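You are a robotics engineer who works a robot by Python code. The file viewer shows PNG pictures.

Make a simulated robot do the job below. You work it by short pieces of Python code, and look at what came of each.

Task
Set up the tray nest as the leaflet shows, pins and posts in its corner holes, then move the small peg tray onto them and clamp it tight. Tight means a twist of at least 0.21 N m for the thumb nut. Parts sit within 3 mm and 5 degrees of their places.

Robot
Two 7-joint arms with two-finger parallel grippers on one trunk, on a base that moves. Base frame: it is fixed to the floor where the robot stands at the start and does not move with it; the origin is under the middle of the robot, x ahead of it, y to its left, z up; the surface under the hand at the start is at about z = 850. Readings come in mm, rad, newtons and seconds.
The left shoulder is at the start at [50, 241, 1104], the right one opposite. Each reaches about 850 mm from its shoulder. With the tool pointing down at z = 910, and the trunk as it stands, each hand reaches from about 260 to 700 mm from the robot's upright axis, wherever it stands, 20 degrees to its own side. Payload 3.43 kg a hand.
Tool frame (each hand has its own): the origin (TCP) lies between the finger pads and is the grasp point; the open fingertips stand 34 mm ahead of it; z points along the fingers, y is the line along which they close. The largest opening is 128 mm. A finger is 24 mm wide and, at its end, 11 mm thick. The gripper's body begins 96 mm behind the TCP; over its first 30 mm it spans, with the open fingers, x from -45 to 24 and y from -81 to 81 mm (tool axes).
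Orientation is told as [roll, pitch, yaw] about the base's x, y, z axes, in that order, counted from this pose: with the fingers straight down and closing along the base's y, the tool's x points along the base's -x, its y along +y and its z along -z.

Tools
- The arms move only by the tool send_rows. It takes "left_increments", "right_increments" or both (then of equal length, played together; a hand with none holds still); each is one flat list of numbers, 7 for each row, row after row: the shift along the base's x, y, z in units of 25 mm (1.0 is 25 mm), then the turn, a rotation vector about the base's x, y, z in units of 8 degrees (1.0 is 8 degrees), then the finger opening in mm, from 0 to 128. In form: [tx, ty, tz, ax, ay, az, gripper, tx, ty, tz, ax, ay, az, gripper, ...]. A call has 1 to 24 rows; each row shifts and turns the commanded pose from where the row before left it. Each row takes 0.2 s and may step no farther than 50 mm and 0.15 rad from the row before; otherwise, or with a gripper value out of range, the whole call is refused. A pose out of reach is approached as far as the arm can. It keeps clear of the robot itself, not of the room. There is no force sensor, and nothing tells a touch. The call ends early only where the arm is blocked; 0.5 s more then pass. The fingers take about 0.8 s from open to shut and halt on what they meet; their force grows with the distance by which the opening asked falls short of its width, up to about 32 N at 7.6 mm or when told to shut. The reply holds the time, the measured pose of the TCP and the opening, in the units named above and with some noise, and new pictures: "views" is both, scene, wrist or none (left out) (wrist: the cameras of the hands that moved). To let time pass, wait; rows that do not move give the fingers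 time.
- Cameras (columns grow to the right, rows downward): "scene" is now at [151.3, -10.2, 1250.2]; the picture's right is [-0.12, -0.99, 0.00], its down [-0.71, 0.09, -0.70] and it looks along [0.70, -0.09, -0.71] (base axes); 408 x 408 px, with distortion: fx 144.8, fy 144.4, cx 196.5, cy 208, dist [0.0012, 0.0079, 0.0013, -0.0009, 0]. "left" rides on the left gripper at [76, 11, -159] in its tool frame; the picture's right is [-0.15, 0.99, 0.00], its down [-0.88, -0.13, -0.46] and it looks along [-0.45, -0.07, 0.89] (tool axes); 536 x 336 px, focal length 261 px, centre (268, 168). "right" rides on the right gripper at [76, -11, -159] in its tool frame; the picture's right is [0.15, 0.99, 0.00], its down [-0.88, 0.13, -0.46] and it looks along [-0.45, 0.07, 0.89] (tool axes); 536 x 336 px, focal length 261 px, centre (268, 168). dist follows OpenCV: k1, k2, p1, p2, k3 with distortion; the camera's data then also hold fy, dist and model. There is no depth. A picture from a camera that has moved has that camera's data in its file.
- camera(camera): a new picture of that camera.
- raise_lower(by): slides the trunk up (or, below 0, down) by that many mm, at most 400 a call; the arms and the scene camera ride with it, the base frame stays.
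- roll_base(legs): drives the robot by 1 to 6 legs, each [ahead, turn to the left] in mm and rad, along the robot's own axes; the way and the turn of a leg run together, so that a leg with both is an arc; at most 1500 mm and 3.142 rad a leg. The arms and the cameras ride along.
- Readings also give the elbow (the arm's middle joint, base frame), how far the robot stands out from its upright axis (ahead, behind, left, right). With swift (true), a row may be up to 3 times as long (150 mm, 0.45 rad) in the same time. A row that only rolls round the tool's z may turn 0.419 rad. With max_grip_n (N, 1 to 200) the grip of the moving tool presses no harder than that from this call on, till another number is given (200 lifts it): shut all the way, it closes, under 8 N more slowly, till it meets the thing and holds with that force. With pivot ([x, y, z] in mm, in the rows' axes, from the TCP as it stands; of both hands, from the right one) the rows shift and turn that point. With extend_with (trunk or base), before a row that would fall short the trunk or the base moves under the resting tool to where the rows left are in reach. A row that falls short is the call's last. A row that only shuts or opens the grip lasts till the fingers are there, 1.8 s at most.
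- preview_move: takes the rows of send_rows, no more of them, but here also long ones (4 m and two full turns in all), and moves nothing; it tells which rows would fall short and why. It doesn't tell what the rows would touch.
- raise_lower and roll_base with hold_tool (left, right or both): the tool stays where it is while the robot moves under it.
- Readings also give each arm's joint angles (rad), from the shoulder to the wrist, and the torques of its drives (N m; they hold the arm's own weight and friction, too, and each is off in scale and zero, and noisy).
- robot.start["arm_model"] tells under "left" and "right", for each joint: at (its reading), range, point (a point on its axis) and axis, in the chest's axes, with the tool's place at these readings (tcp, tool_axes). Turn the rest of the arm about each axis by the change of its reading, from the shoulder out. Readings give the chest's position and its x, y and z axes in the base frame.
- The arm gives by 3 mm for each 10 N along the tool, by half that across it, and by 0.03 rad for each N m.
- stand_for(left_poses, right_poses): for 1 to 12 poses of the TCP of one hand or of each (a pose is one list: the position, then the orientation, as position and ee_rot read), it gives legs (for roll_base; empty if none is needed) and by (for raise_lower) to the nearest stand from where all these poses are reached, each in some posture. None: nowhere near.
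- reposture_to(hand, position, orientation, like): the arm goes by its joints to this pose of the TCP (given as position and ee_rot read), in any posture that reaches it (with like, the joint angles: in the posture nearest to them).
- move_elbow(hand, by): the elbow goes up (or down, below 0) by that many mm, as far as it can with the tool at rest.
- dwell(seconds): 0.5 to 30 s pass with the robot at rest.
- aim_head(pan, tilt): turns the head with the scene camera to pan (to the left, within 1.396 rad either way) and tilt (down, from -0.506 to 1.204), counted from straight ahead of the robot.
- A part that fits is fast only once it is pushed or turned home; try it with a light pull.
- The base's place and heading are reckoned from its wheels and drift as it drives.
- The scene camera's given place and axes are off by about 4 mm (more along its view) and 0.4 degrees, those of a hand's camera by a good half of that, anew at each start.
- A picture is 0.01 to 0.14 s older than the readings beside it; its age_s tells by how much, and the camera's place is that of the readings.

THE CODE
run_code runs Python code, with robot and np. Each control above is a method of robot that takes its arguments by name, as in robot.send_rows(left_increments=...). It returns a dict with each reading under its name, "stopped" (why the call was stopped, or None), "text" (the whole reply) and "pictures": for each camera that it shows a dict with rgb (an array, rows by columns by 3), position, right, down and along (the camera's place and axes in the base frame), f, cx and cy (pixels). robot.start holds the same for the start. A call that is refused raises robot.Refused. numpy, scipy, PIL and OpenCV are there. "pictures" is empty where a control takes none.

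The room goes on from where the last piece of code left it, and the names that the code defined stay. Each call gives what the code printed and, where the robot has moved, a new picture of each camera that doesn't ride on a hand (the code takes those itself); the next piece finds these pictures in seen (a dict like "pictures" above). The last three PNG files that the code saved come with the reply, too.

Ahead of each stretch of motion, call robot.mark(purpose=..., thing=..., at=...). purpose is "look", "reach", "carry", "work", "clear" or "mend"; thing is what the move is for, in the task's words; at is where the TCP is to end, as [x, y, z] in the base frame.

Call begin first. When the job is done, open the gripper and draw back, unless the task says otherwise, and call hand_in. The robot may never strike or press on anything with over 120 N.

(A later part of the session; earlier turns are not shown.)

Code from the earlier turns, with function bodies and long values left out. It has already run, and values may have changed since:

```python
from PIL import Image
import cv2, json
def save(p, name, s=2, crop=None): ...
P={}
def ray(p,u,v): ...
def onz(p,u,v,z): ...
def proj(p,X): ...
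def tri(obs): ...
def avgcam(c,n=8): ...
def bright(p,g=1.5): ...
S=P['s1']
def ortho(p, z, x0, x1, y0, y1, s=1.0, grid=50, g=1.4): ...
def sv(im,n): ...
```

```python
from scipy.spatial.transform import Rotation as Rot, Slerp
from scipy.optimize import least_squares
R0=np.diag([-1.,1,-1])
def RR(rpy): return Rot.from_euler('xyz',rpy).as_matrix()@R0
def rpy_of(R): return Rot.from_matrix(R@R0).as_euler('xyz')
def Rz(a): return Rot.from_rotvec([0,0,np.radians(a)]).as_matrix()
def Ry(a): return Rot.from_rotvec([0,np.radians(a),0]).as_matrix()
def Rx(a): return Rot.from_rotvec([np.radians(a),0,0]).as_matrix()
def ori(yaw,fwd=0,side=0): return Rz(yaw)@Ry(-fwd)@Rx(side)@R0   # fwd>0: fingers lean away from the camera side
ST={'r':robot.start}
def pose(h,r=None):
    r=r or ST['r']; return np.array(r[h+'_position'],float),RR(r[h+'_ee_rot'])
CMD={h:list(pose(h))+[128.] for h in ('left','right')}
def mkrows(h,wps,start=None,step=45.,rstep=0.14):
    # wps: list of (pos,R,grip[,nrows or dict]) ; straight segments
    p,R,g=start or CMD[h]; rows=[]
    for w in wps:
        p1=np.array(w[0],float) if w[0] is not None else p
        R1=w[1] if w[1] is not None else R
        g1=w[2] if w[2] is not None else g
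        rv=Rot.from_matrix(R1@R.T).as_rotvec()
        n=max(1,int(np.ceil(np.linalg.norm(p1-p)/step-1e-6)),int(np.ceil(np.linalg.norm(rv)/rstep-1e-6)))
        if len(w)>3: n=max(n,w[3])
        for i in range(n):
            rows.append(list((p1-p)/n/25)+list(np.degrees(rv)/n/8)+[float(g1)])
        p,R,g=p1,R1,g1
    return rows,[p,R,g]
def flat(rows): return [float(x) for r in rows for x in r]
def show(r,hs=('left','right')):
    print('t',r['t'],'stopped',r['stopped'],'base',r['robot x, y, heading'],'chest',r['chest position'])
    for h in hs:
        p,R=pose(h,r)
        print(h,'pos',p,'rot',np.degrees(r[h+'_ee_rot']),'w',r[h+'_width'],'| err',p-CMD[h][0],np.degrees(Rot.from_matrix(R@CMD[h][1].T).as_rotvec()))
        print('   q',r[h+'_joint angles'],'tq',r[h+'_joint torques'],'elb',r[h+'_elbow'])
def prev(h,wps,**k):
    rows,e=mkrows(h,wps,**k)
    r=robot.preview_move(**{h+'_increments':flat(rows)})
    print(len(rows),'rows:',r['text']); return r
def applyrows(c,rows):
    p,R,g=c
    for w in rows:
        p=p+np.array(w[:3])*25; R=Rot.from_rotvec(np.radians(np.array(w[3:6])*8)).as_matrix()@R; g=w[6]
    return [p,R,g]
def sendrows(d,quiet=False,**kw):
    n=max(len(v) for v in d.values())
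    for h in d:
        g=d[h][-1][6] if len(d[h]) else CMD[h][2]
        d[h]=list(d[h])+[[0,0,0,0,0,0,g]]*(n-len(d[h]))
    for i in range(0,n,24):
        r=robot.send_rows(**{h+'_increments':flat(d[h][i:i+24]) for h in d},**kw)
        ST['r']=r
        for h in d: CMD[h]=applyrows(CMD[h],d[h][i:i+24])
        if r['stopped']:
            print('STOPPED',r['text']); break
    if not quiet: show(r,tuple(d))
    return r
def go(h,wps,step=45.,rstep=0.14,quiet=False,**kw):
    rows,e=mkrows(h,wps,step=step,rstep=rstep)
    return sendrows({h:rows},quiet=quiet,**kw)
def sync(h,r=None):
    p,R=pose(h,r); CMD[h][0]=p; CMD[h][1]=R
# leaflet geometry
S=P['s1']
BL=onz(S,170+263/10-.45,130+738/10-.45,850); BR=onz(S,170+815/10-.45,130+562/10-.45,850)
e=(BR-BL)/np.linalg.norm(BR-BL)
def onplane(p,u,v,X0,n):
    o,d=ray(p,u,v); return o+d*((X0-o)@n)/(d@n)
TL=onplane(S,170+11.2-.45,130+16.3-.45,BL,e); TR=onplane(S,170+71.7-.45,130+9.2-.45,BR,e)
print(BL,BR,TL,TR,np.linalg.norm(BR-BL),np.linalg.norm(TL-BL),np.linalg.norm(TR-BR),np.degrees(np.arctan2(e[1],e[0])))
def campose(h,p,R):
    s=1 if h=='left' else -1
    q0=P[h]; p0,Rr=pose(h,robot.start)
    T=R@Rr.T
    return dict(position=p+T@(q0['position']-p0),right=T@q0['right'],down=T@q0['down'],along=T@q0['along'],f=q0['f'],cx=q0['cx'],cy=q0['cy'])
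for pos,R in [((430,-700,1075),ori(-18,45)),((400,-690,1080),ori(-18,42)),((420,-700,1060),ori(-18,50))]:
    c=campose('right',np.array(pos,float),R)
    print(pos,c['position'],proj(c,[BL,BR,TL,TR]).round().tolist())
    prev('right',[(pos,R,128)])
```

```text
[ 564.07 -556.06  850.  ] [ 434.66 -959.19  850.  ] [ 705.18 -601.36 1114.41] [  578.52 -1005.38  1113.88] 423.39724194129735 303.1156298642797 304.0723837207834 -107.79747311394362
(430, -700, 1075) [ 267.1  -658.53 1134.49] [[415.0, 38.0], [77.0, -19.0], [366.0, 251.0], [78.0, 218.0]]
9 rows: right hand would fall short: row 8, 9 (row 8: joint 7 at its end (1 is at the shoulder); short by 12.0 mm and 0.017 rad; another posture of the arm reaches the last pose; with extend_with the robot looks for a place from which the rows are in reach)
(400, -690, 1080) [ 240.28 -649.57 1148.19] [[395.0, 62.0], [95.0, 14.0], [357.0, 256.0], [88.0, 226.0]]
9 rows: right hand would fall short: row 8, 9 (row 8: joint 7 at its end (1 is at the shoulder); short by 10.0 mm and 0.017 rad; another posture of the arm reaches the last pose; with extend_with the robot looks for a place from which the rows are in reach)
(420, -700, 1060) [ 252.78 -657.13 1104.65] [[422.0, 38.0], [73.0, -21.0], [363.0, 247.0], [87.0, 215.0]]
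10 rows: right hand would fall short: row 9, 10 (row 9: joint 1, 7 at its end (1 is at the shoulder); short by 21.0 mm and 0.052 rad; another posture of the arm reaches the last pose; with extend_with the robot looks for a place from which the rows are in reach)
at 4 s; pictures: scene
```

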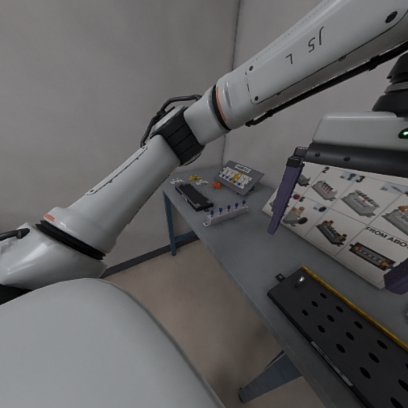

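```python
AM=robot.start['arm_model']
def fk(h,q,chest=None,axes=None,allpts=False):
    m=AM[h]; R=np.eye(3); t=np.zeros(3); pts=[]; ax=[]
    for i in range(7):
        a=np.array(m['axis'][i]); a=a/np.linalg.norm(a); pt=np.array(m['point'][i])
        pts.append(R@pt+t); ax.append(R@a)
        Ri=Rot.from_rotvec(a*(q[i]-m['at'][i])).as_matrix()
        t=R@(pt-Ri@pt)+t; R=R@Ri
    p=R@np.array(m['tcp'])+t; Rt=R@np.array(m['tool_axes']).T
    c=np.array(ST['r']['chest position'] if chest is None else chest); A=np.array(ST['r']['chest axes']).T if axes is None else axes
    if allpts: return c+A@p,A@Rt,[c+A@x for x in pts],[A@x for x in ax]
    return c+A@p,A@Rt
def ik(h,p,R,q0,chest=None,axes=None,w=0.5,margin=0.03):
    lo,hi=np.array(AM[h]['range']).T; lo=lo+margin; hi=hi-margin
    q0=np.clip(q0,lo+1e-4,hi-1e-4)
    def f(q):
        a,b=fk(h,q,chest,axes)
        return np.r_[a-p,200*Rot.from_matrix(b@R.T).as_rotvec(),w*(q-q0)]
    s=least_squares(f,q0,bounds=(lo,hi),max_nfev=60)
    return s.x,np.linalg.norm(s.fun[:3]),np.degrees(np.linalg.norm(s.fun[3:6])/200)
qR=np.array(robot.start['right_joint angles']); qL=np.array(robot.start['left_joint angles'])
print(fk('right',qR),fk('left',qL))
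for pos,R in [((430,-700,1075),ori(-30,45)),((440,-680,1075),ori(-38,48)),((450,-690,1080),ori(-35,50)),((440,-660,1085),ori(-45,45)),((460,-720,1075),ori(-30,48))]:
    c=campose('right',np.array(pos,float),R)
    print(pos,c['position'],proj(c,[BL,BR,TL,TR]).round().tolist())
    prev('right',[(pos,R,128)])
    print(ik('right',np.array(pos),R,qR))
```

```text
(array([ 363.98, -317.89, 1191.67]), array([[-1.,  0.,  0.],
       [ 0.,  1., -0.],
       [-0., -0., -1.]])) (array([ 371.2 ,   30.92, 1121.78]), array([[-1., -0., -0.],
       [-0.,  1.,  0.],
       [ 0.,  0., -1.]]))
(430, -700, 1075) [ 279.29 -625.57 1134.49] [[447.0, 14.0], [115.0, 19.0], [410.0, 254.0], [130.0, 226.0]]
9 rows: every row is in reach
(array([ 0.37,  2.16, -0.57,  1.55, -1.24,  0.7 , -2.83]), np.float64(0.0025438449178696834), np.float64(0.0012849857214985599))
(440, -680, 1075) [ 298.84 -583.54 1125.63] [[456.0, -18.0], [123.0, 27.0], [424.0, 248.0], [151.0, 219.0]]
9 rows: every row is in reach
(array([ 0.33,  2.18, -0.51,  1.69, -1.57,  0.71, -2.37]), np.float64(0.0028510857581082434), np.float64(0.0016331694118011462))
(450, -690, 1080) [ 302.62 -600.11 1124.65] [[467.0, -34.0], [109.0, 1.0], [420.0, 239.0], [140.0, 208.0]]
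9 rows: every row is in reach
(array([ 0.32,  2.16, -0.51,  1.64, -1.52,  0.65, -2.47]), np.float64(0.0028533110121223264), np.float64(0.0016242037231236493))
(440, -660, 1085) [ 313.68 -549.1  1144.49] [[440.0, -22.0], [141.0, 53.0], [436.0, 247.0], [169.0, 226.0]]
9 rows: every row is in reach
(array([ 0.28,  2.13, -0.33,  1.7 , -1.65,  0.96, -2.2 ]), np.float64(0.002657290561966281), np.float64(0.0014698589222940557))
(460, -720, 1075) [ 306.79 -644.13 1125.63] [[485.0, -27.0], [100.0, -17.0], [429.0, 248.0], [125.0, 215.0]]
10 rows: every row is in reach
(array([ 0.27,  2.06, -0.45,  1.43, -1.31,  0.69, -2.84]), np.float64(0.0026555689295278974), np.float64(0.0013270935553621151))
at 4 s; pictures: scene
```

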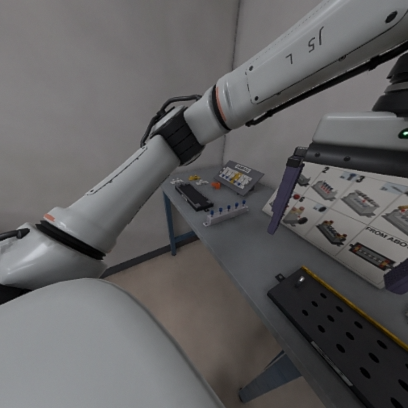

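```python
pos=np.array((455,-715,1060.));R=ori(-31,43)
c=campose('right',pos,R); print(proj(c,[BL,BR,TL,TR]).round().tolist())
r=prev('right',[(pos,R,128)])
if 'every row' in r['text']:
    robot.mark(purpose="look",thing="tray nest leaflet",at=pos.tolist())
    go('right',[(pos,R,128)])
    robot.aim_head(pan=-0.45,tilt=0.75)
    P['leaf']=avgcam('right')
    q=dict(P['leaf']); q['rgb']=q['rgb'][::-1,::-1]
    save(bright(q,1.2),'a.png',3)
```

```text
[[467.0, 5.0], [106.0, 19.0], [432.0, 272.0], [122.0, 241.0]]
10 rows: every row is in reach
t 6.0 stopped None base [-2.5, 2.1, 0.0] chest [0.0, -0.7, 1103.4]
right pos [ 456.1 -712.2 1058.8] rot [ -0.11 -43.03 -30.65] w 128.0 | err [ 1.1  2.8 -1.2] [-0.09  0.02  0.27]
   q [0.351, 1.377, 0.339, 1.417, -2.103, 1.478, -2.929] tq [6.68, 9.99, 4.44, 1.68, -0.12, -0.5, -0.06] elb [84.4, -546.5, 1060.2]
at 8 s; pictures: scene, a.png
```

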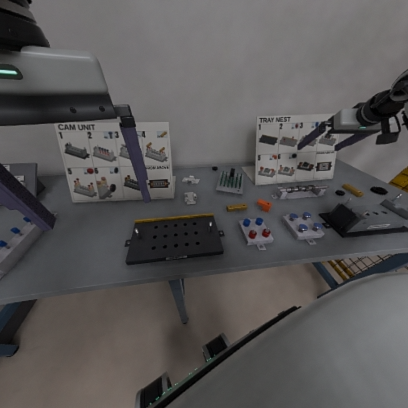

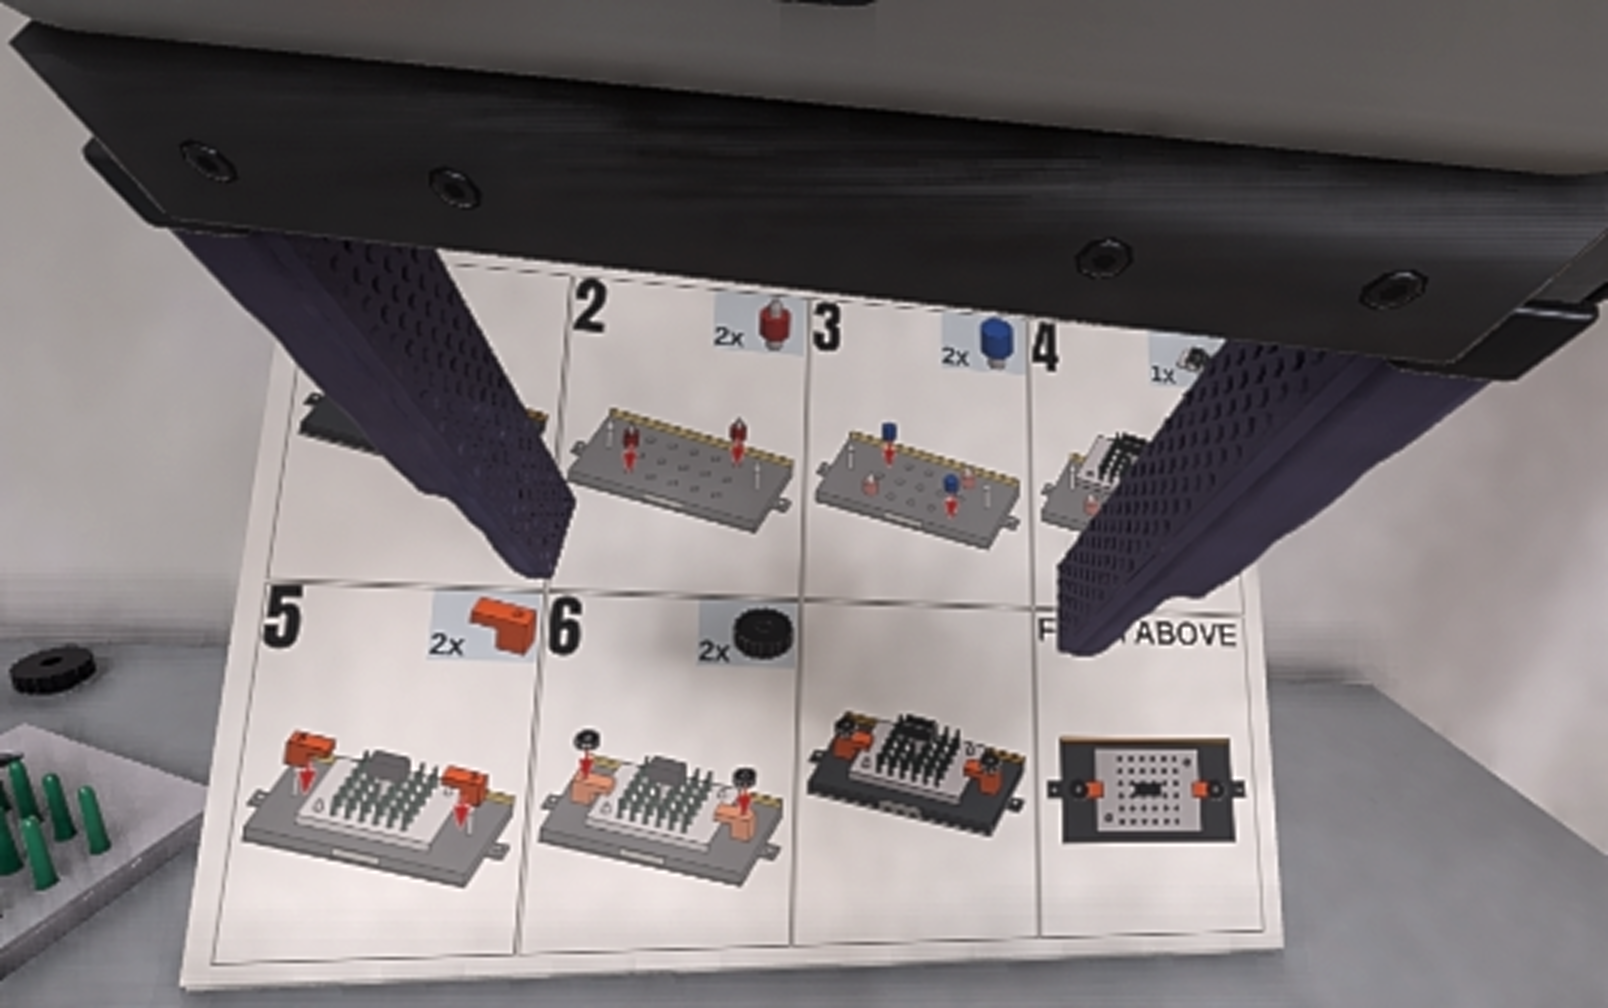

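```python
q=dict(P['leaf']); q['rgb']=q['rgb'][::-1,::-1]
save(bright(q,1.2),'a.png',9,(180,90,350,195))
save(bright(q,1.2),'b.png',9,(265,220,425,300))
save(bright(q,1.2),'c.png',8,(70,190,270,305))
P['s3']=avgcam('scene')
```

```text
at 8 s; pictures: a.png, b.png, c.png
```

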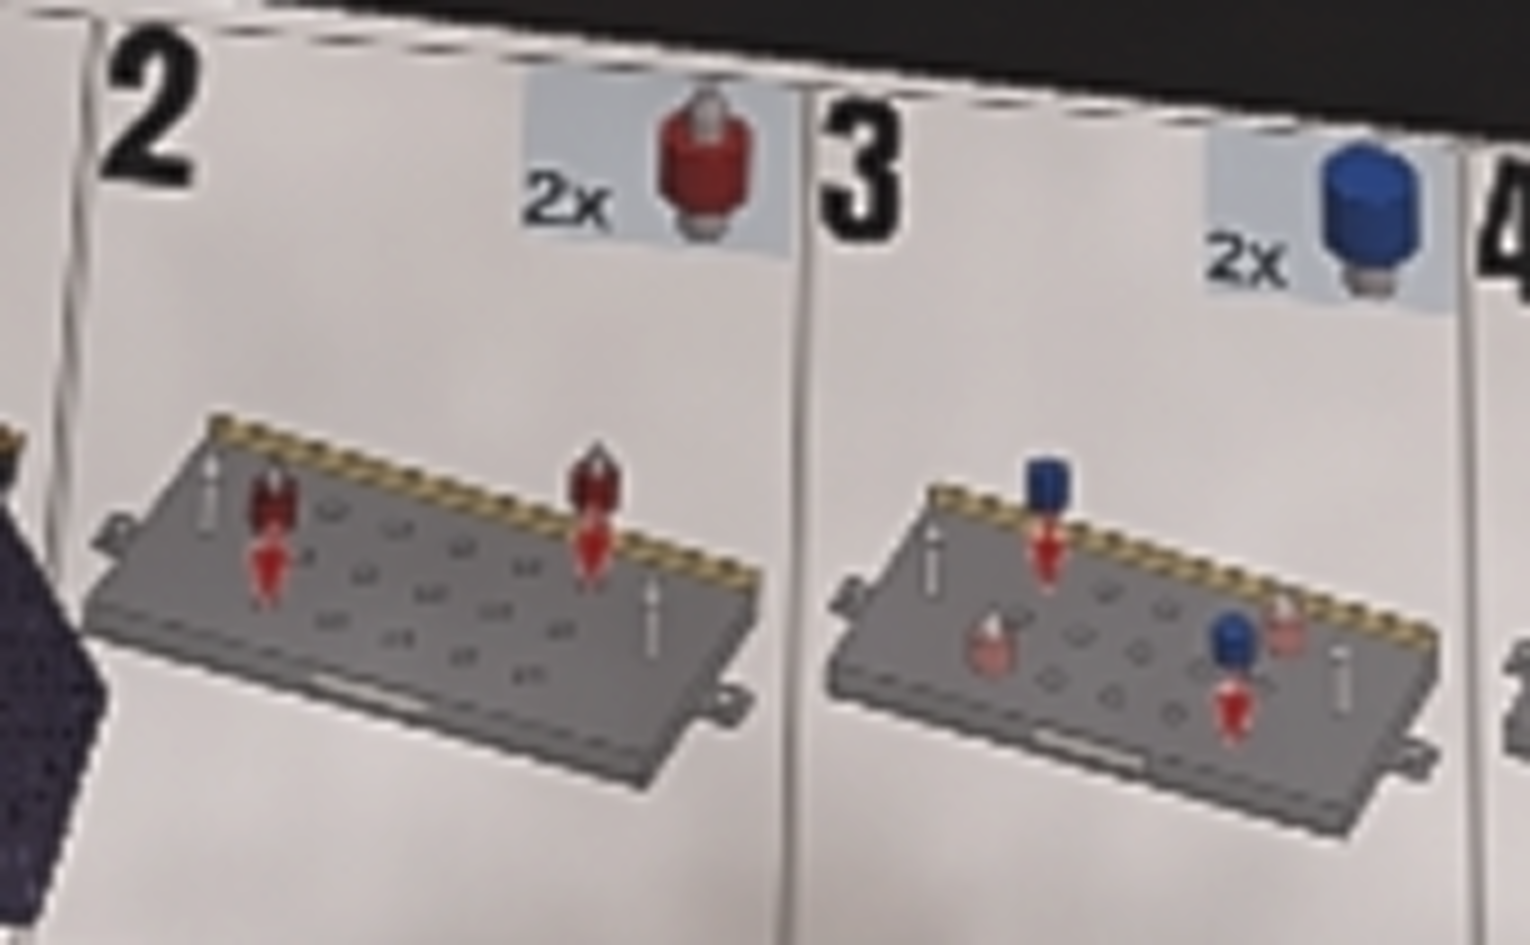

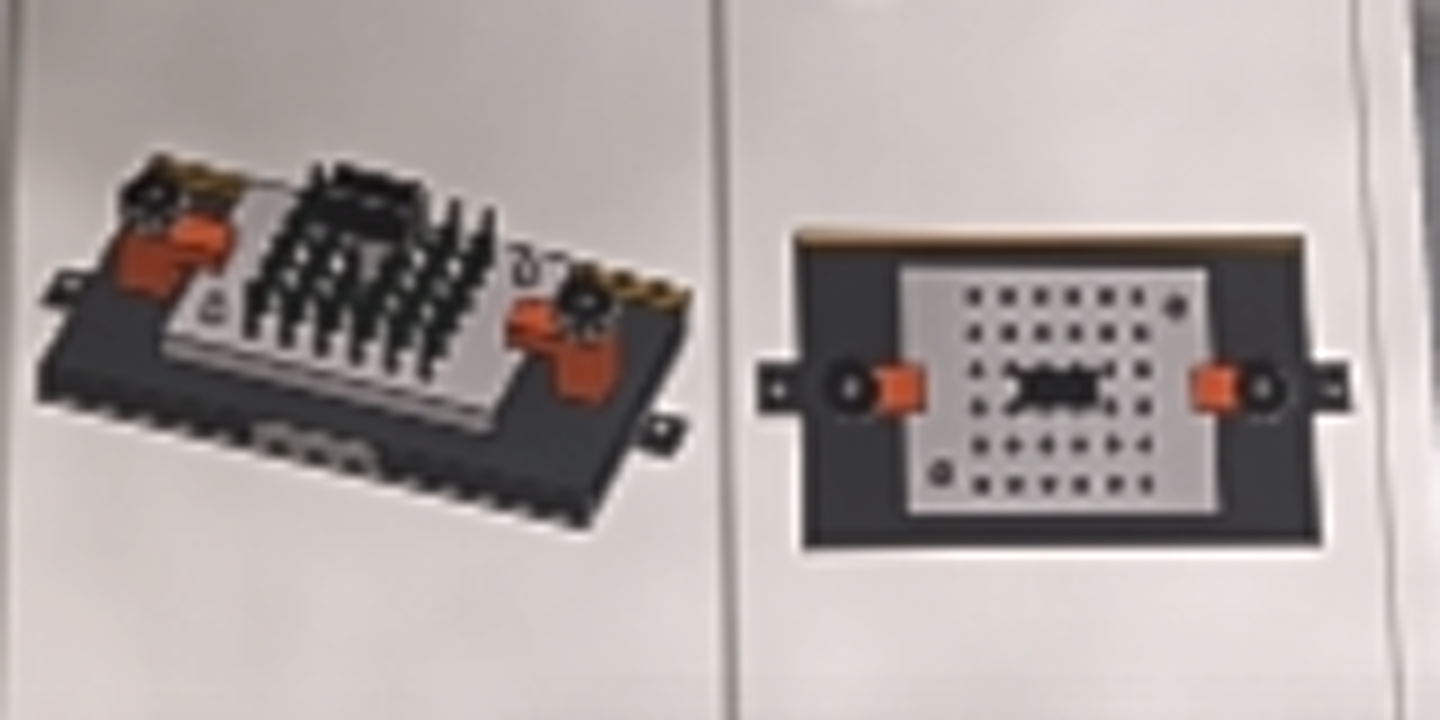

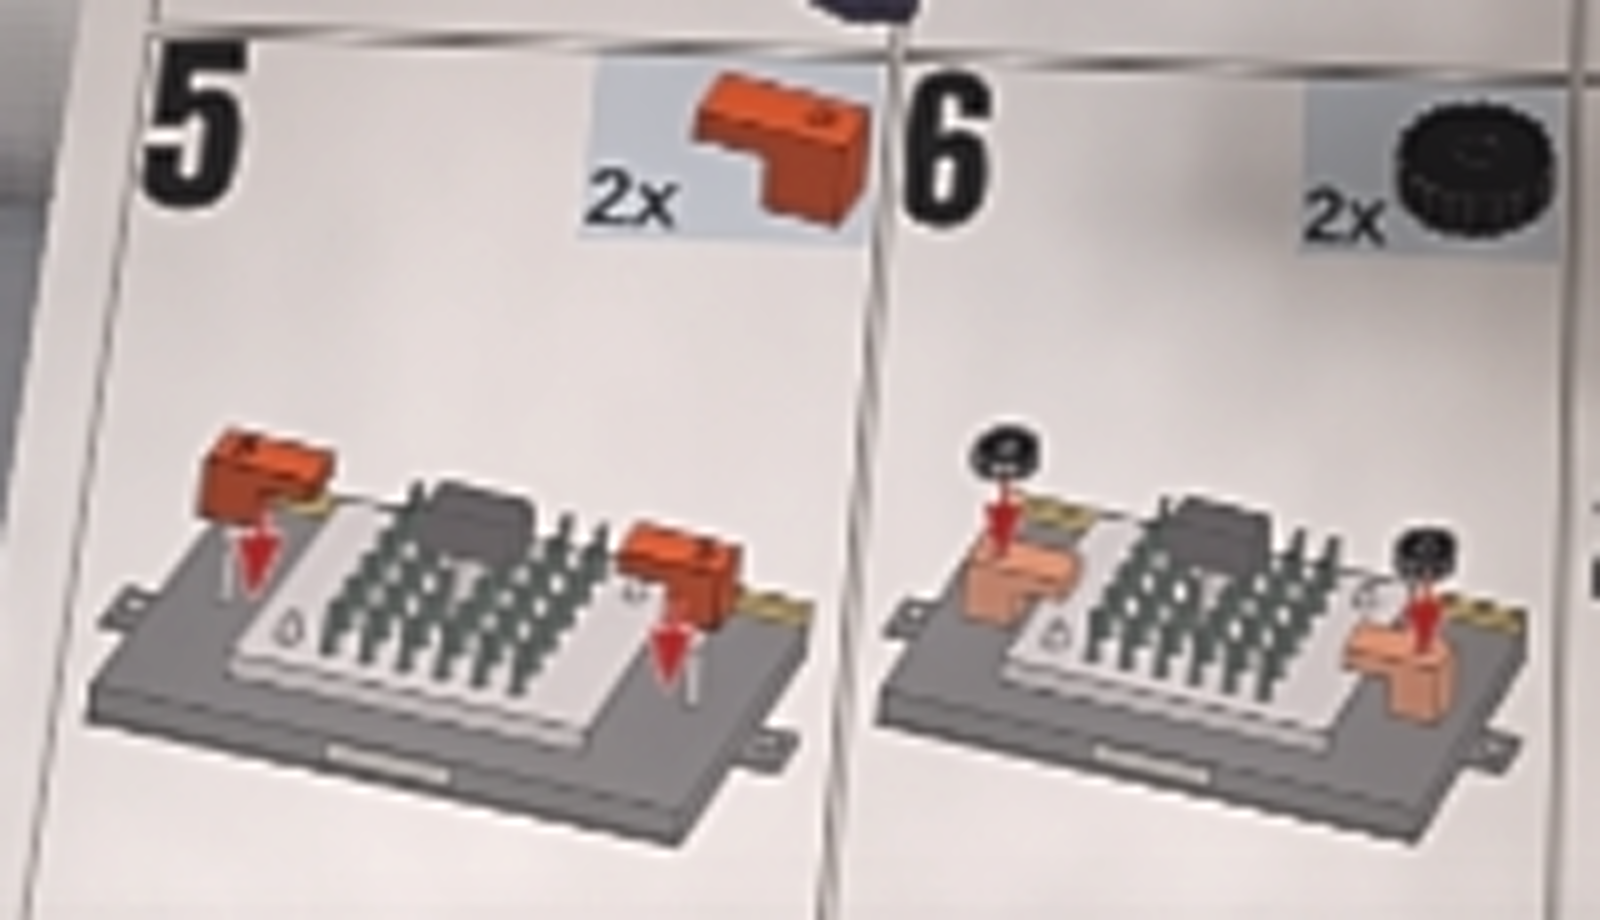

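```python
def blob(p,u,v,rad,dark=True,ch=None):
    im=p['rgb'].astype(float); g=im.mean(2) if ch is None else ch(im)
    for it in range(4):
        x0,y0=int(round(u)),int(round(v)); r=int(np.ceil(rad))+1
        ys,xs=np.mgrid[y0-r:y0+r+1,x0-r:x0+r+1]; w=g[ys,xs]; d=np.hypot(xs-u,ys-v)
        bg=np.median(w[(d>rad-1.2)&(d<=rad+.6)])
        a=(bg-w) if dark else (w-bg); a=a*(d<=rad); m=a.max(); a=np.clip((a-.25*m)/(.5*m),0,1)
        u,v=(a*xs).sum()/a.sum(),(a*ys).sum()/a.sum()
    return u,v,a.sum()
Lh={(0,0):(482,250),(1,0):(441,243),(2,0):(399,236),(3,0):(358,229),(4,0):(316,221),(0,1):(475,295),(1,1):(436,289),(2,1):(397,282),(4,1):(316,269),(0,2):(469,336),(1,2):(432,330),(2,2):(394,324)}
Rh={(0,0):(832,271),(1,0):(805,257),(2,0):(778,242),(3,0):(749,226),(4,0):(720,210),(0,1):(805,305),(1,1):(778,292),(2,1):(751,277),(3,1):(723,263),(4,1):(695,247),(4,2):(671,283)}
Lo={k:blob(P['left'],u/2-.25,v/2-.25,6.5) for k,(u,v) in Lh.items()}
Ro={k:blob(P['right'],u/2-.25,v/2-.25,5.5) for k,(u,v) in Rh.items()}
for k in Lo:
    if k in Ro: print(k,*tri([(P['left'],*Lo[k][:2]),(P['right'],*Ro[k][:2])]),round(Lo[k][2],1),round(Ro[k][2],1))
save(bright(P['right'],1.2),'a.png',10,(215,15,300,110))
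save(bright(P['left'],1.8),'b.png',8,(0,50,150,190))
save(bright(P['s3'],1.7),'c.png',9,(120,180,290,270))
```

```text
(0, 0) [417.53 -21.03 872.5 ] [0.32, 0.32] 35.0 27.4
(1, 0) [407.03 -52.15 872.36] [0.41, 0.41] 34.6 30.4
(2, 0) [396.5  -83.34 872.09] [0.28, 0.28] 37.9 29.7
(3, 0) [ 386.08 -114.65  871.57] [0.08, 0.08] 39.7 32.5
(4, 0) [ 375.62 -145.77  871.34] [0.18, 0.18] 40.3 31.6
(0, 1) [455.14 -34.   872.13] [0.55, 0.55] 30.6 25.8
(1, 1) [444.82 -65.09 871.89] [0.44, 0.44] 31.0 26.6
(2, 1) [434.48 -96.25 871.65] [0.45, 0.45] 32.3 29.8
(4, 1) [ 413.41 -158.62  871.31] [0.35, 0.35] 33.9 30.0
at 8 s; pictures: a.png, b.png, c.png
```

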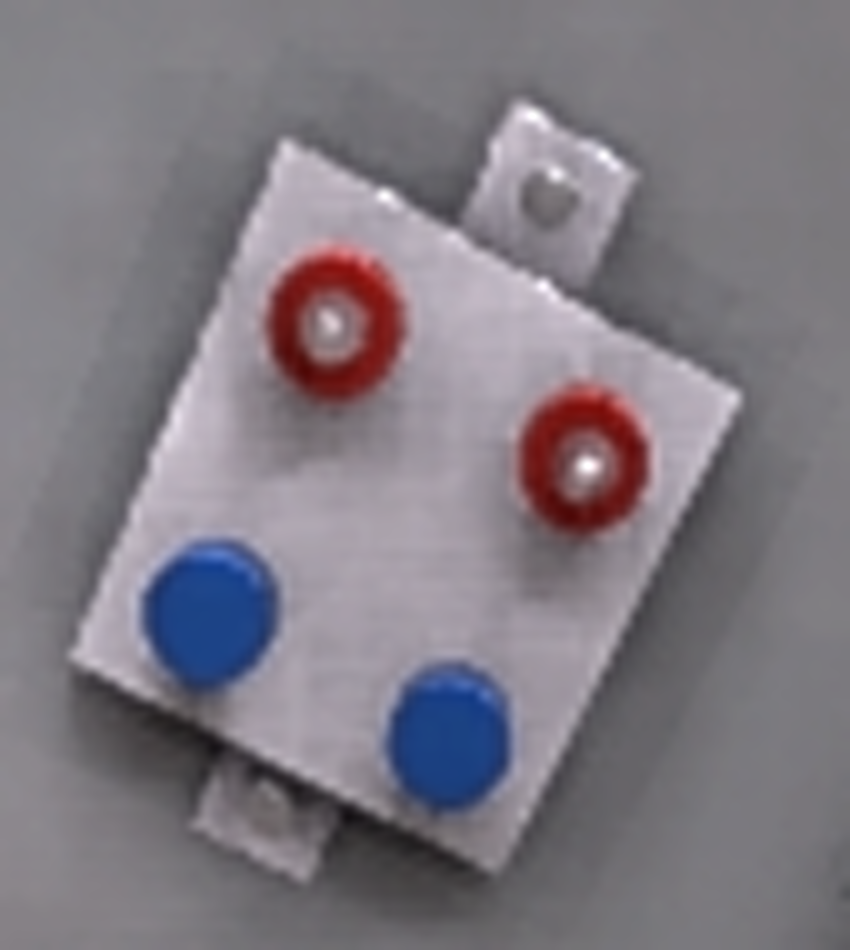

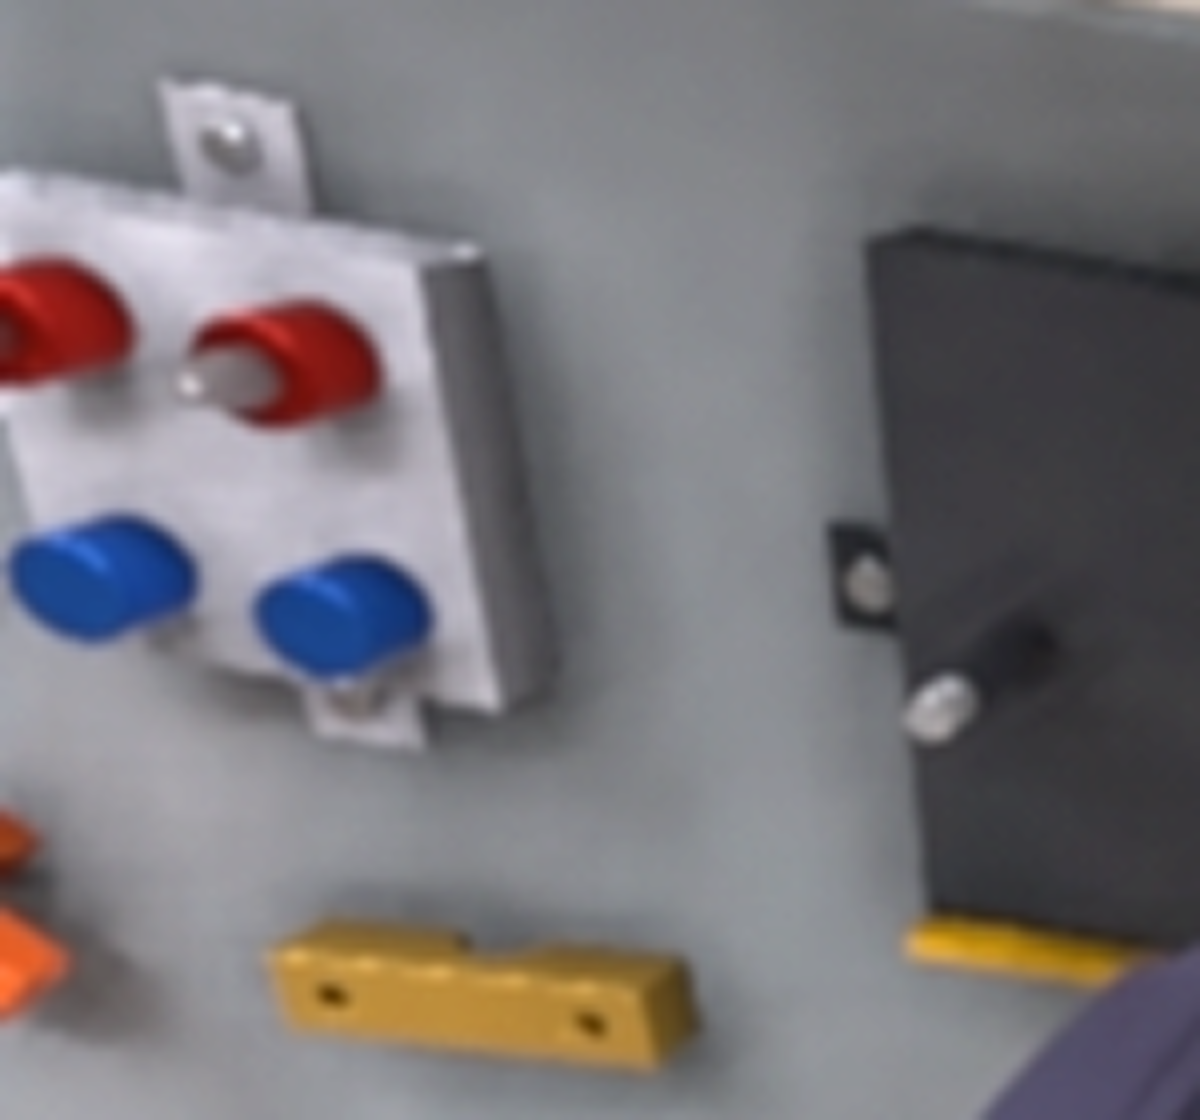

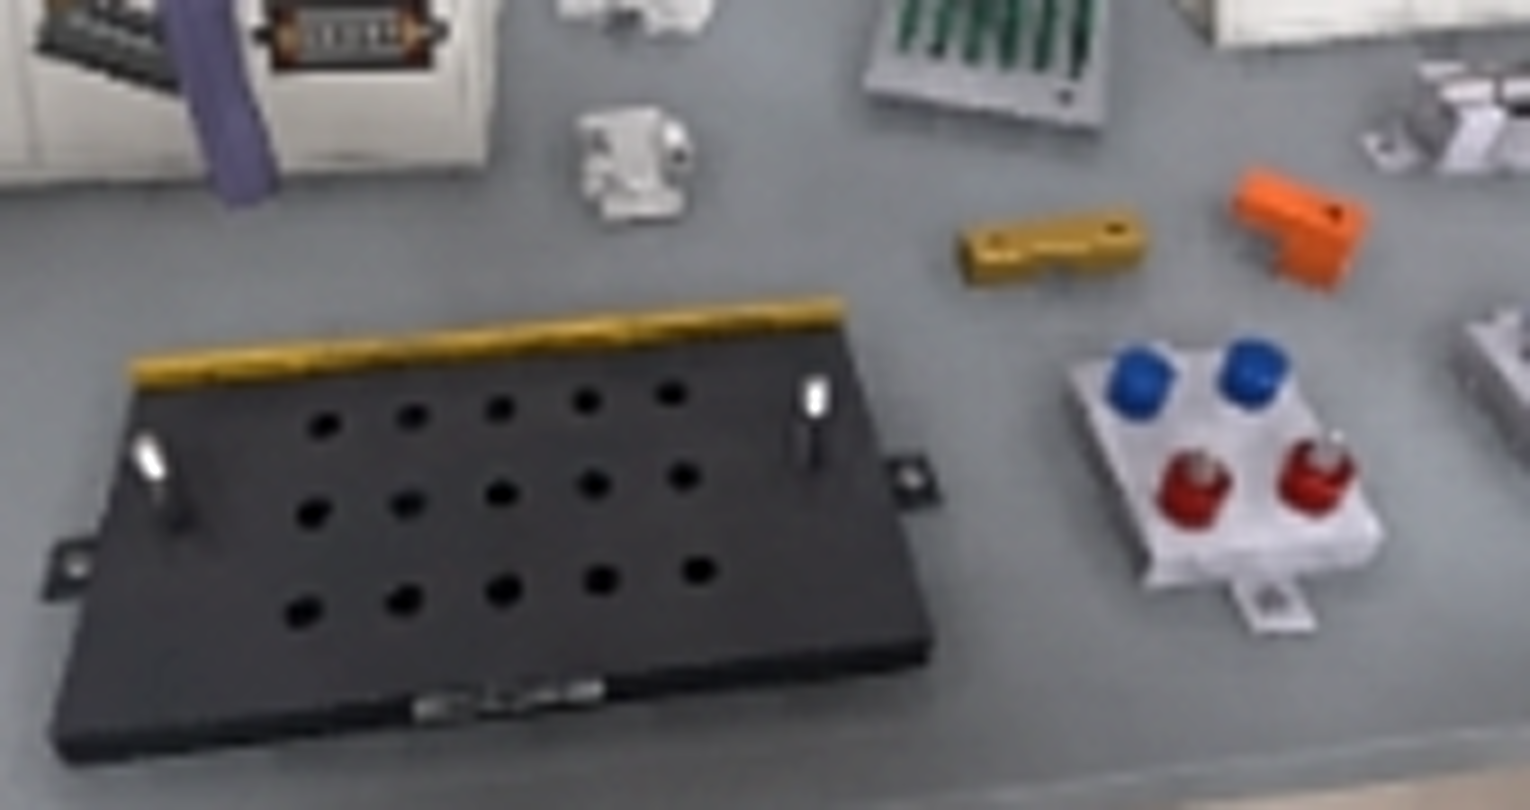

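```python
def cp(x,y,s,o): return (o[0]+x/s-.5+.5/s, o[1]+y/s-.5+.5/s)
A=lambda x,y:(P['right'],*cp(x,y,10,(215,15)))
B=lambda x,y:(P['left'],*cp(x,y,8,(0,50)))
C=lambda x,y:(P['s3'],*cp(x,y,9,(120,180)))
print('red L tip',tri([A(588,465),B(182,385)]),tri([A(588,465),B(182,385),C(1208,452)]))
print('red L top',tri([A(585,460),B(250,370)]))
print('blue L top',tri([A(450,745),B(305,630)]))
print('blue R top',tri([A(208,622),B(62,590)]))
print('holder corner nearL',tri([A(742,398),B(420,265)]))
print('holder corner farL',tri([A(497,875),B(500,712)]))
print('tab screw',tri([A(550,197),B(232,148)]))
print('red R', onz(*A(335,325),892))
print('red L', onz(*A(585,460),892))
save(bright(P['right'],1.6),'a.png',7,(280,60,470,200))
save(bright(P['left'],2.2),'b.png',7,(95,65,305,205))
save(bright(P['right'],1.2),'c.png',8,(135,75,275,240))
```

```text
red L tip (array([ 323.13, -315.11,  902.66]), [0.06, 0.06]) (array([ 322.43, -315.83,  901.43]), [1.06, 0.9, 1.7])
red L top (array([ 323.59, -315.24,  887.83]), [0.01, 0.01])
blue L top (array([ 371.55, -331.23,  889.04]), [0.28, 0.28])
blue R top (array([ 357.53, -374.34,  887.93]), [0.42, 0.42])
holder corner nearL (array([ 311.55, -289.84,  869.05]), [0.0, 0.0])
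holder corner farL (array([ 397.46, -319.72,  869.15]), [0.19, 0.19])
tab screw (array([ 286.54, -326.47,  853.85]), [0.26, 0.26])
red R [ 309.31 -357.94  892.  ]
red L [ 323.25 -315.37  892.  ]
at 8 s; pictures: a.png, b.png, c.png
```

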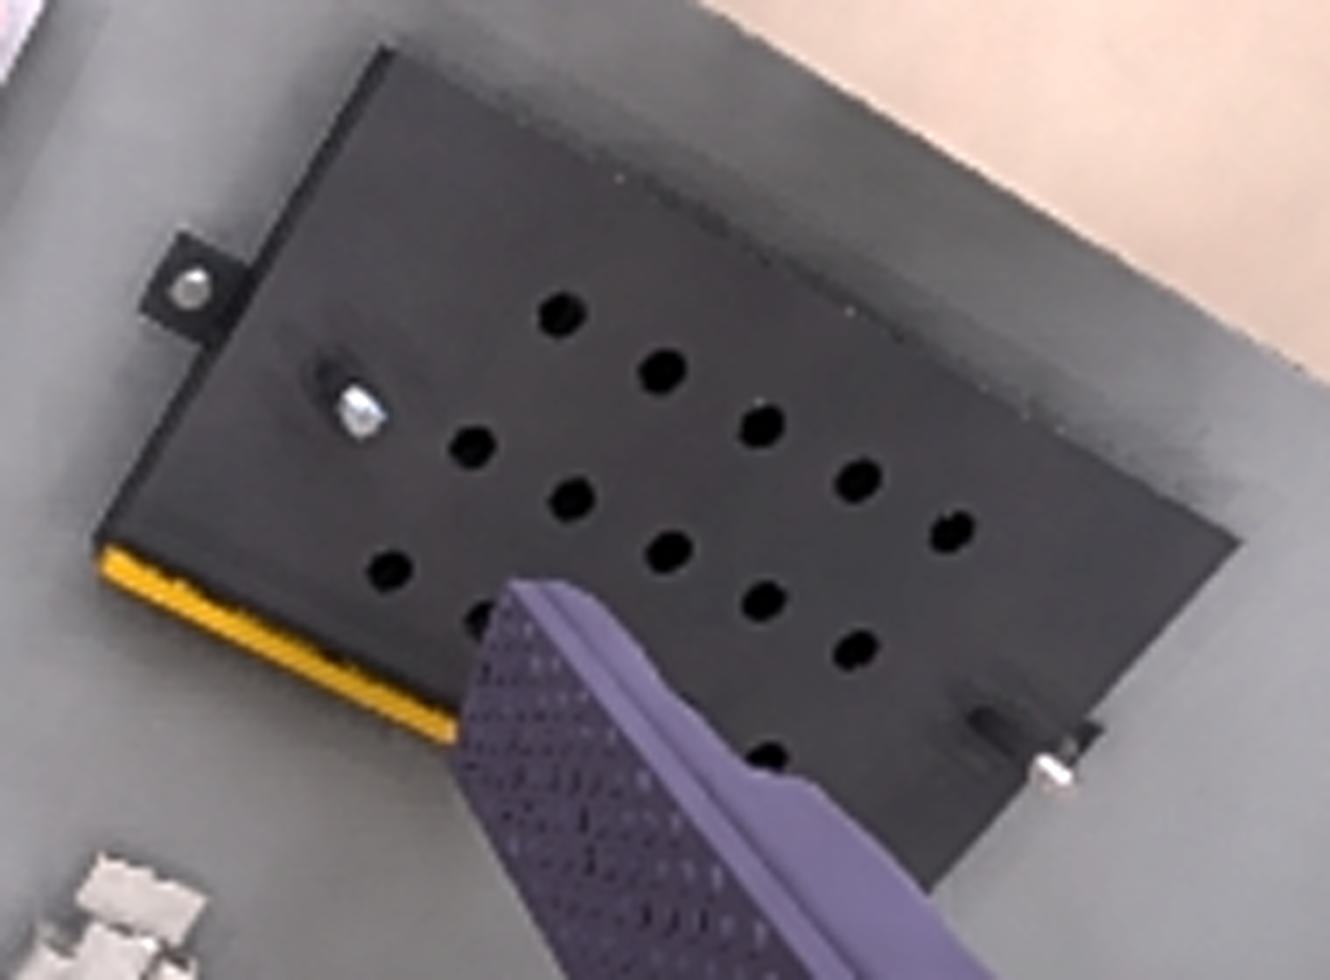

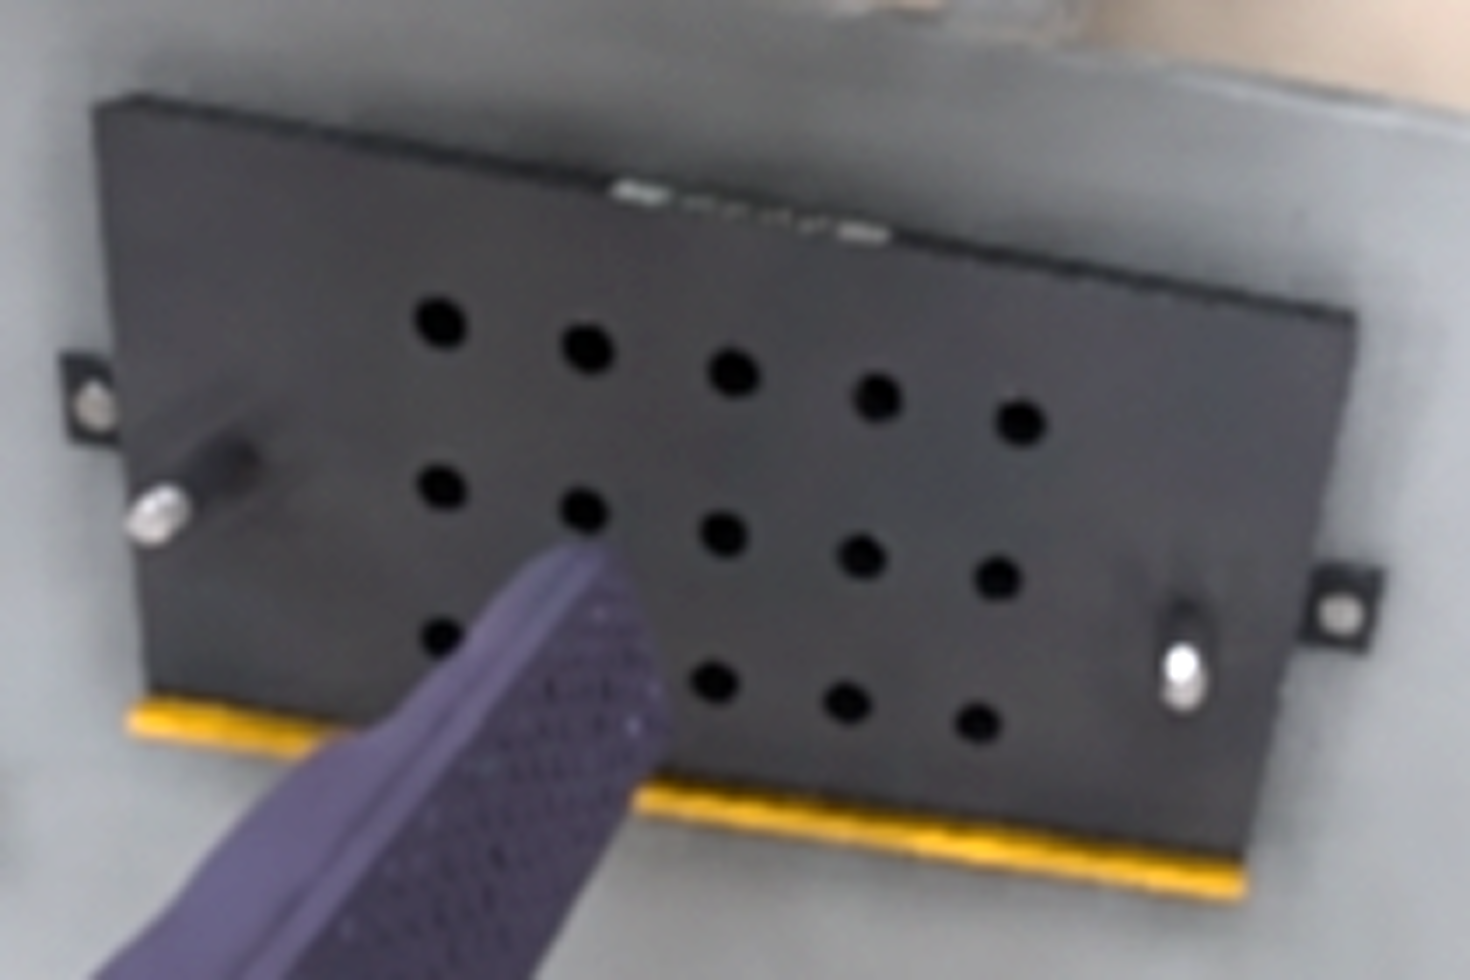

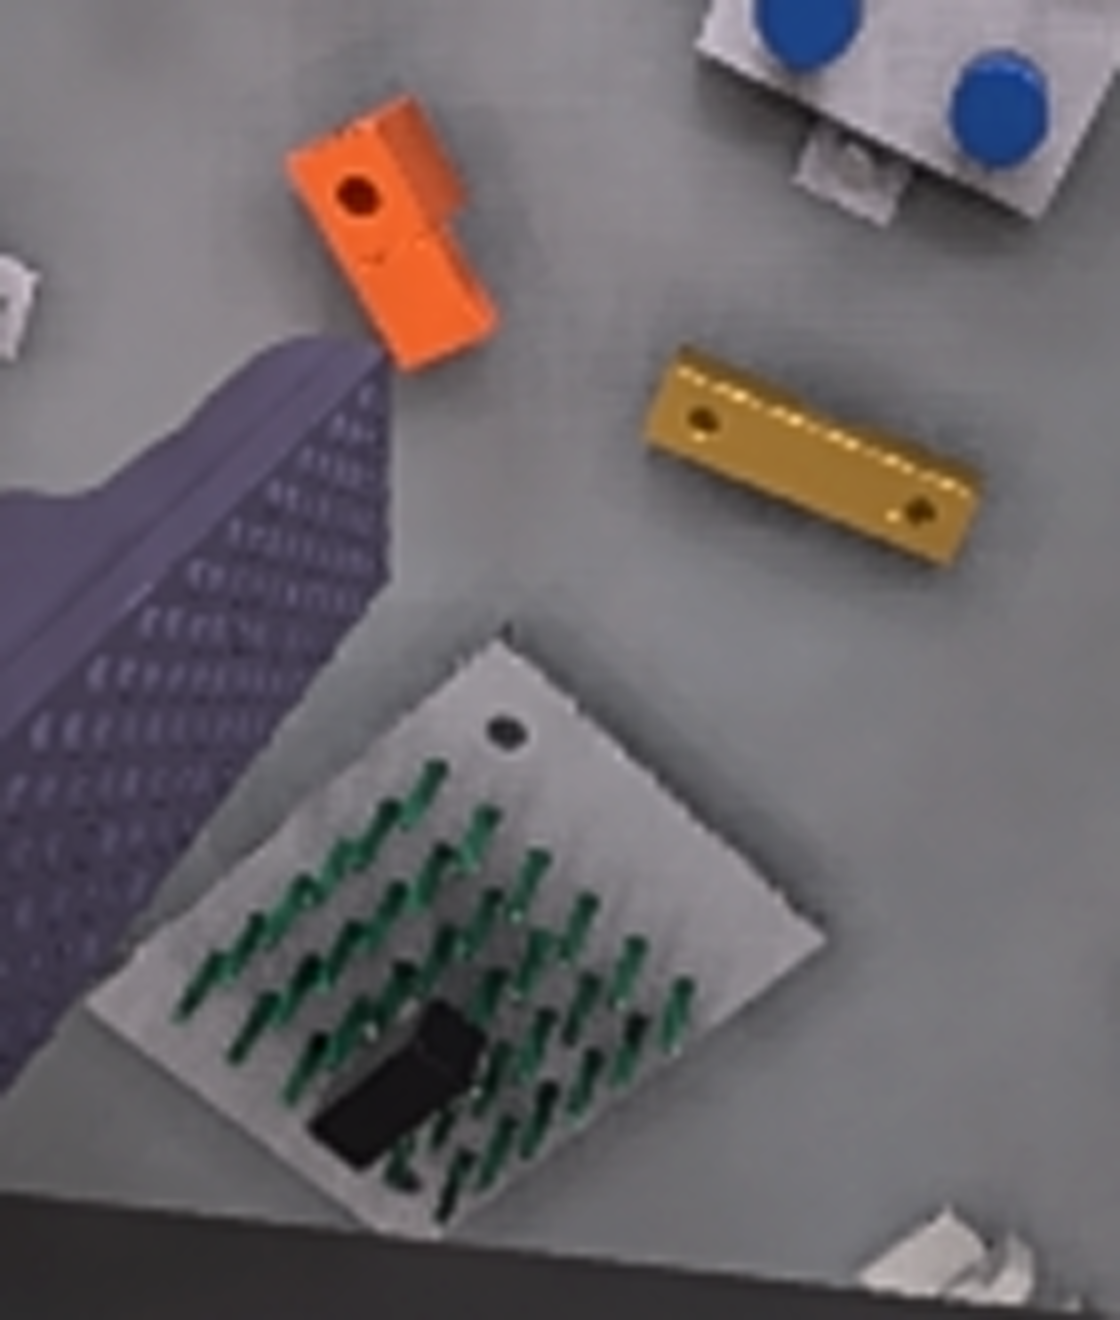

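```python
def overlay(p,pts,name,s,crop,g=1.4,col=(0,255,0)):
    x0,y0,x1,y1=crop
    im=cv2.resize(np.ascontiguousarray(bright(p,g)['rgb'][y0:y1,x0:x1]),None,fx=s,fy=s,interpolation=cv2.INTER_CUBIC)
    if len(pts):
      for u,v in proj(p,pts):
        cv2.circle(im,(int(round((u-x0+.5)*s-.5)),int(round((v-y0+.5)*s-.5))),2,col,-1)
    if name: sv(im,name)
    return im
def tips(p,R,w): return [p+R@np.array([x,s*(w/2+t),z]) for x in(-12,12) for s in(-1,1) for t,z in ((0,34),(11,34),(0,0))]
p,R=pose('right')
overlay(P['leaf'],tips(p,R,128),'a.png',6,(130,95,400,220),2.0)
S=P['scene']
for n,(u,v,z) in dict(leg=(598,935,0),wheelL=(490,1040,60),wheelR=(675,1012,60),legLL=(228,840,0)).items(): print(n,onz(S,u/3-.33,v/3-.33,z))
print('leg s2',onz(P['s2'],725/3,1200/3,0),onz(P['s2'],522/3,765/3,0))
for name,h,pos,yaws in [('clampL','left',(860,570,890),(0,45)),('clampL','right',(860,570,890),(45,)),('nutA','right',(795,-465,886),(-18,)),('nutB','right',(346,-860,886),(-60,)),('tray','right',(630,-450,950),(-41,))]:
    for y in yaws:
        r=robot.stand_for(**{h+'_poses':[list(pos)+[0,0,np.radians(y)]]})
        print(name,h,y,r['text'])
```

```text
leg [351.28 -53.47   0.  ]
wheelL [202.1  182.09  60.  ]
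wheelR [ 195.84 -189.97   60.  ]
legLL [689.44 907.44   0.  ]
leg s2 [352.74 -60.72   0.  ] [691.56 899.21   0.  ]
clampL left 0 legs: [[0.0, 0.785], [424.3, 0.0], [0.0, -1.047]]
by: 100.0
clampL left 45 legs: [[0.0, 0.785], [424.3, 0.0], [0.0, -1.047]]
by: 100.0
clampL right 45 legs: [[0.0, 1.107], [670.8, 0.0], [0.0, -0.845]]
by: 0.0
nutA right -18 legs: [[0.0, -1.25], [237.2, 0.0], [0.0, 2.297]]
by: -100.0
nutB right -60 legs: [[0.0, -1.571], [225.0, 0.0], [0.0, 1.571]]
by: 0.0
tray right -41 legs: [[0.0, -1.571], [150.0, 0.0], [0.0, 2.094]]
by: 0.0
at 8 s; pictures: scene, a.png
```

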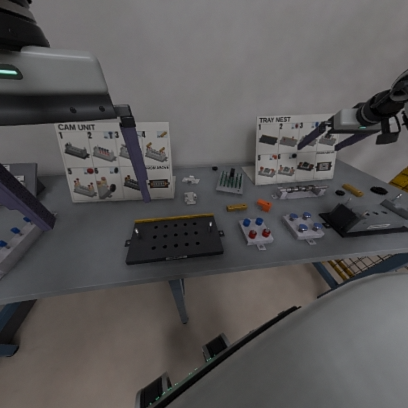

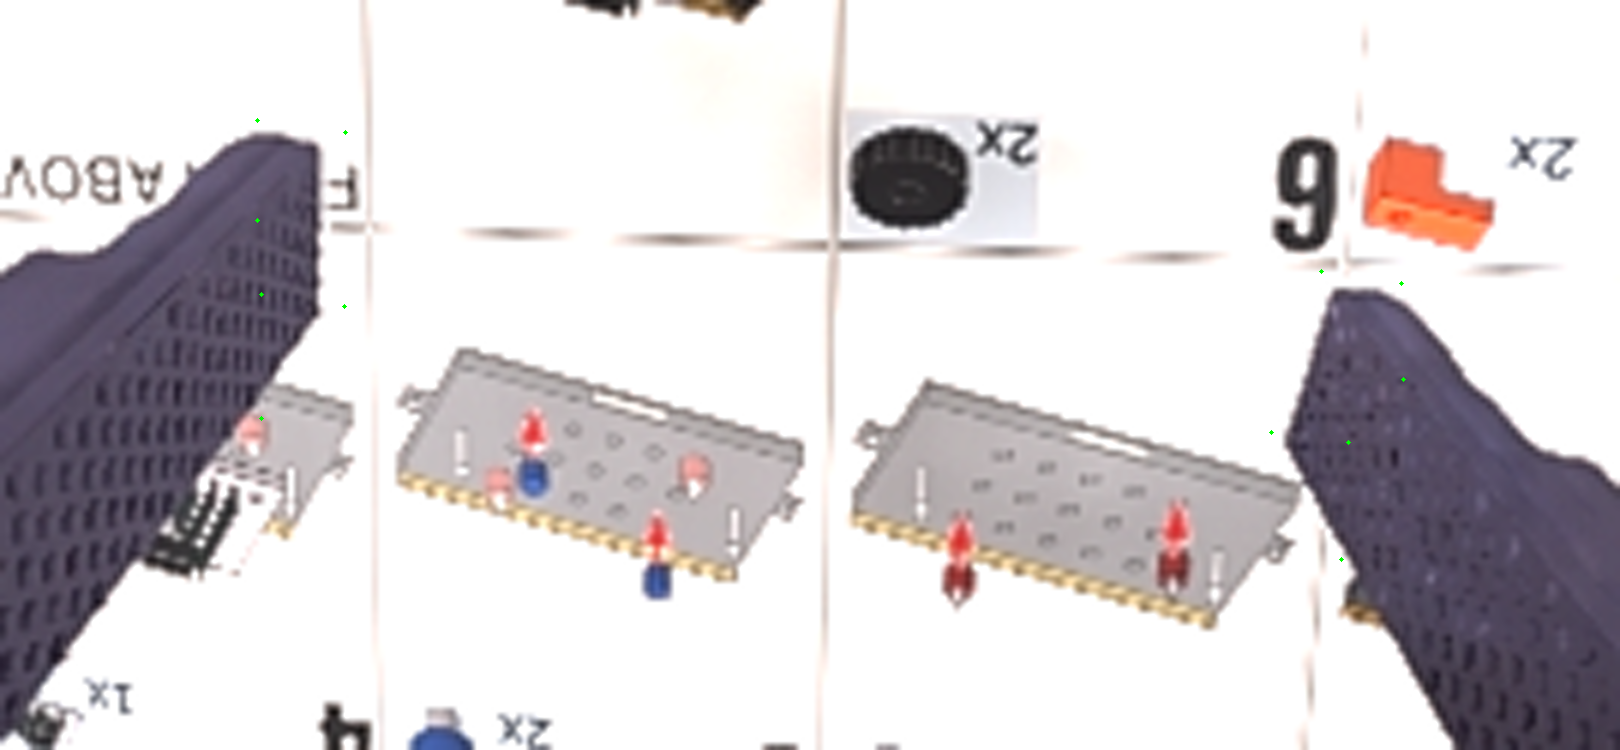

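```python
save(bright(P['s3'],2),'a.png',7,(110,270,300,408))
save(bright(P['scene'],2),'b.png',8,(125,255,275,390))
save(bright(P['right'],1.6),'c.png',7,(290,0,480,60))
```

```text
at 8 s; pictures: a.png, b.png, c.png
```

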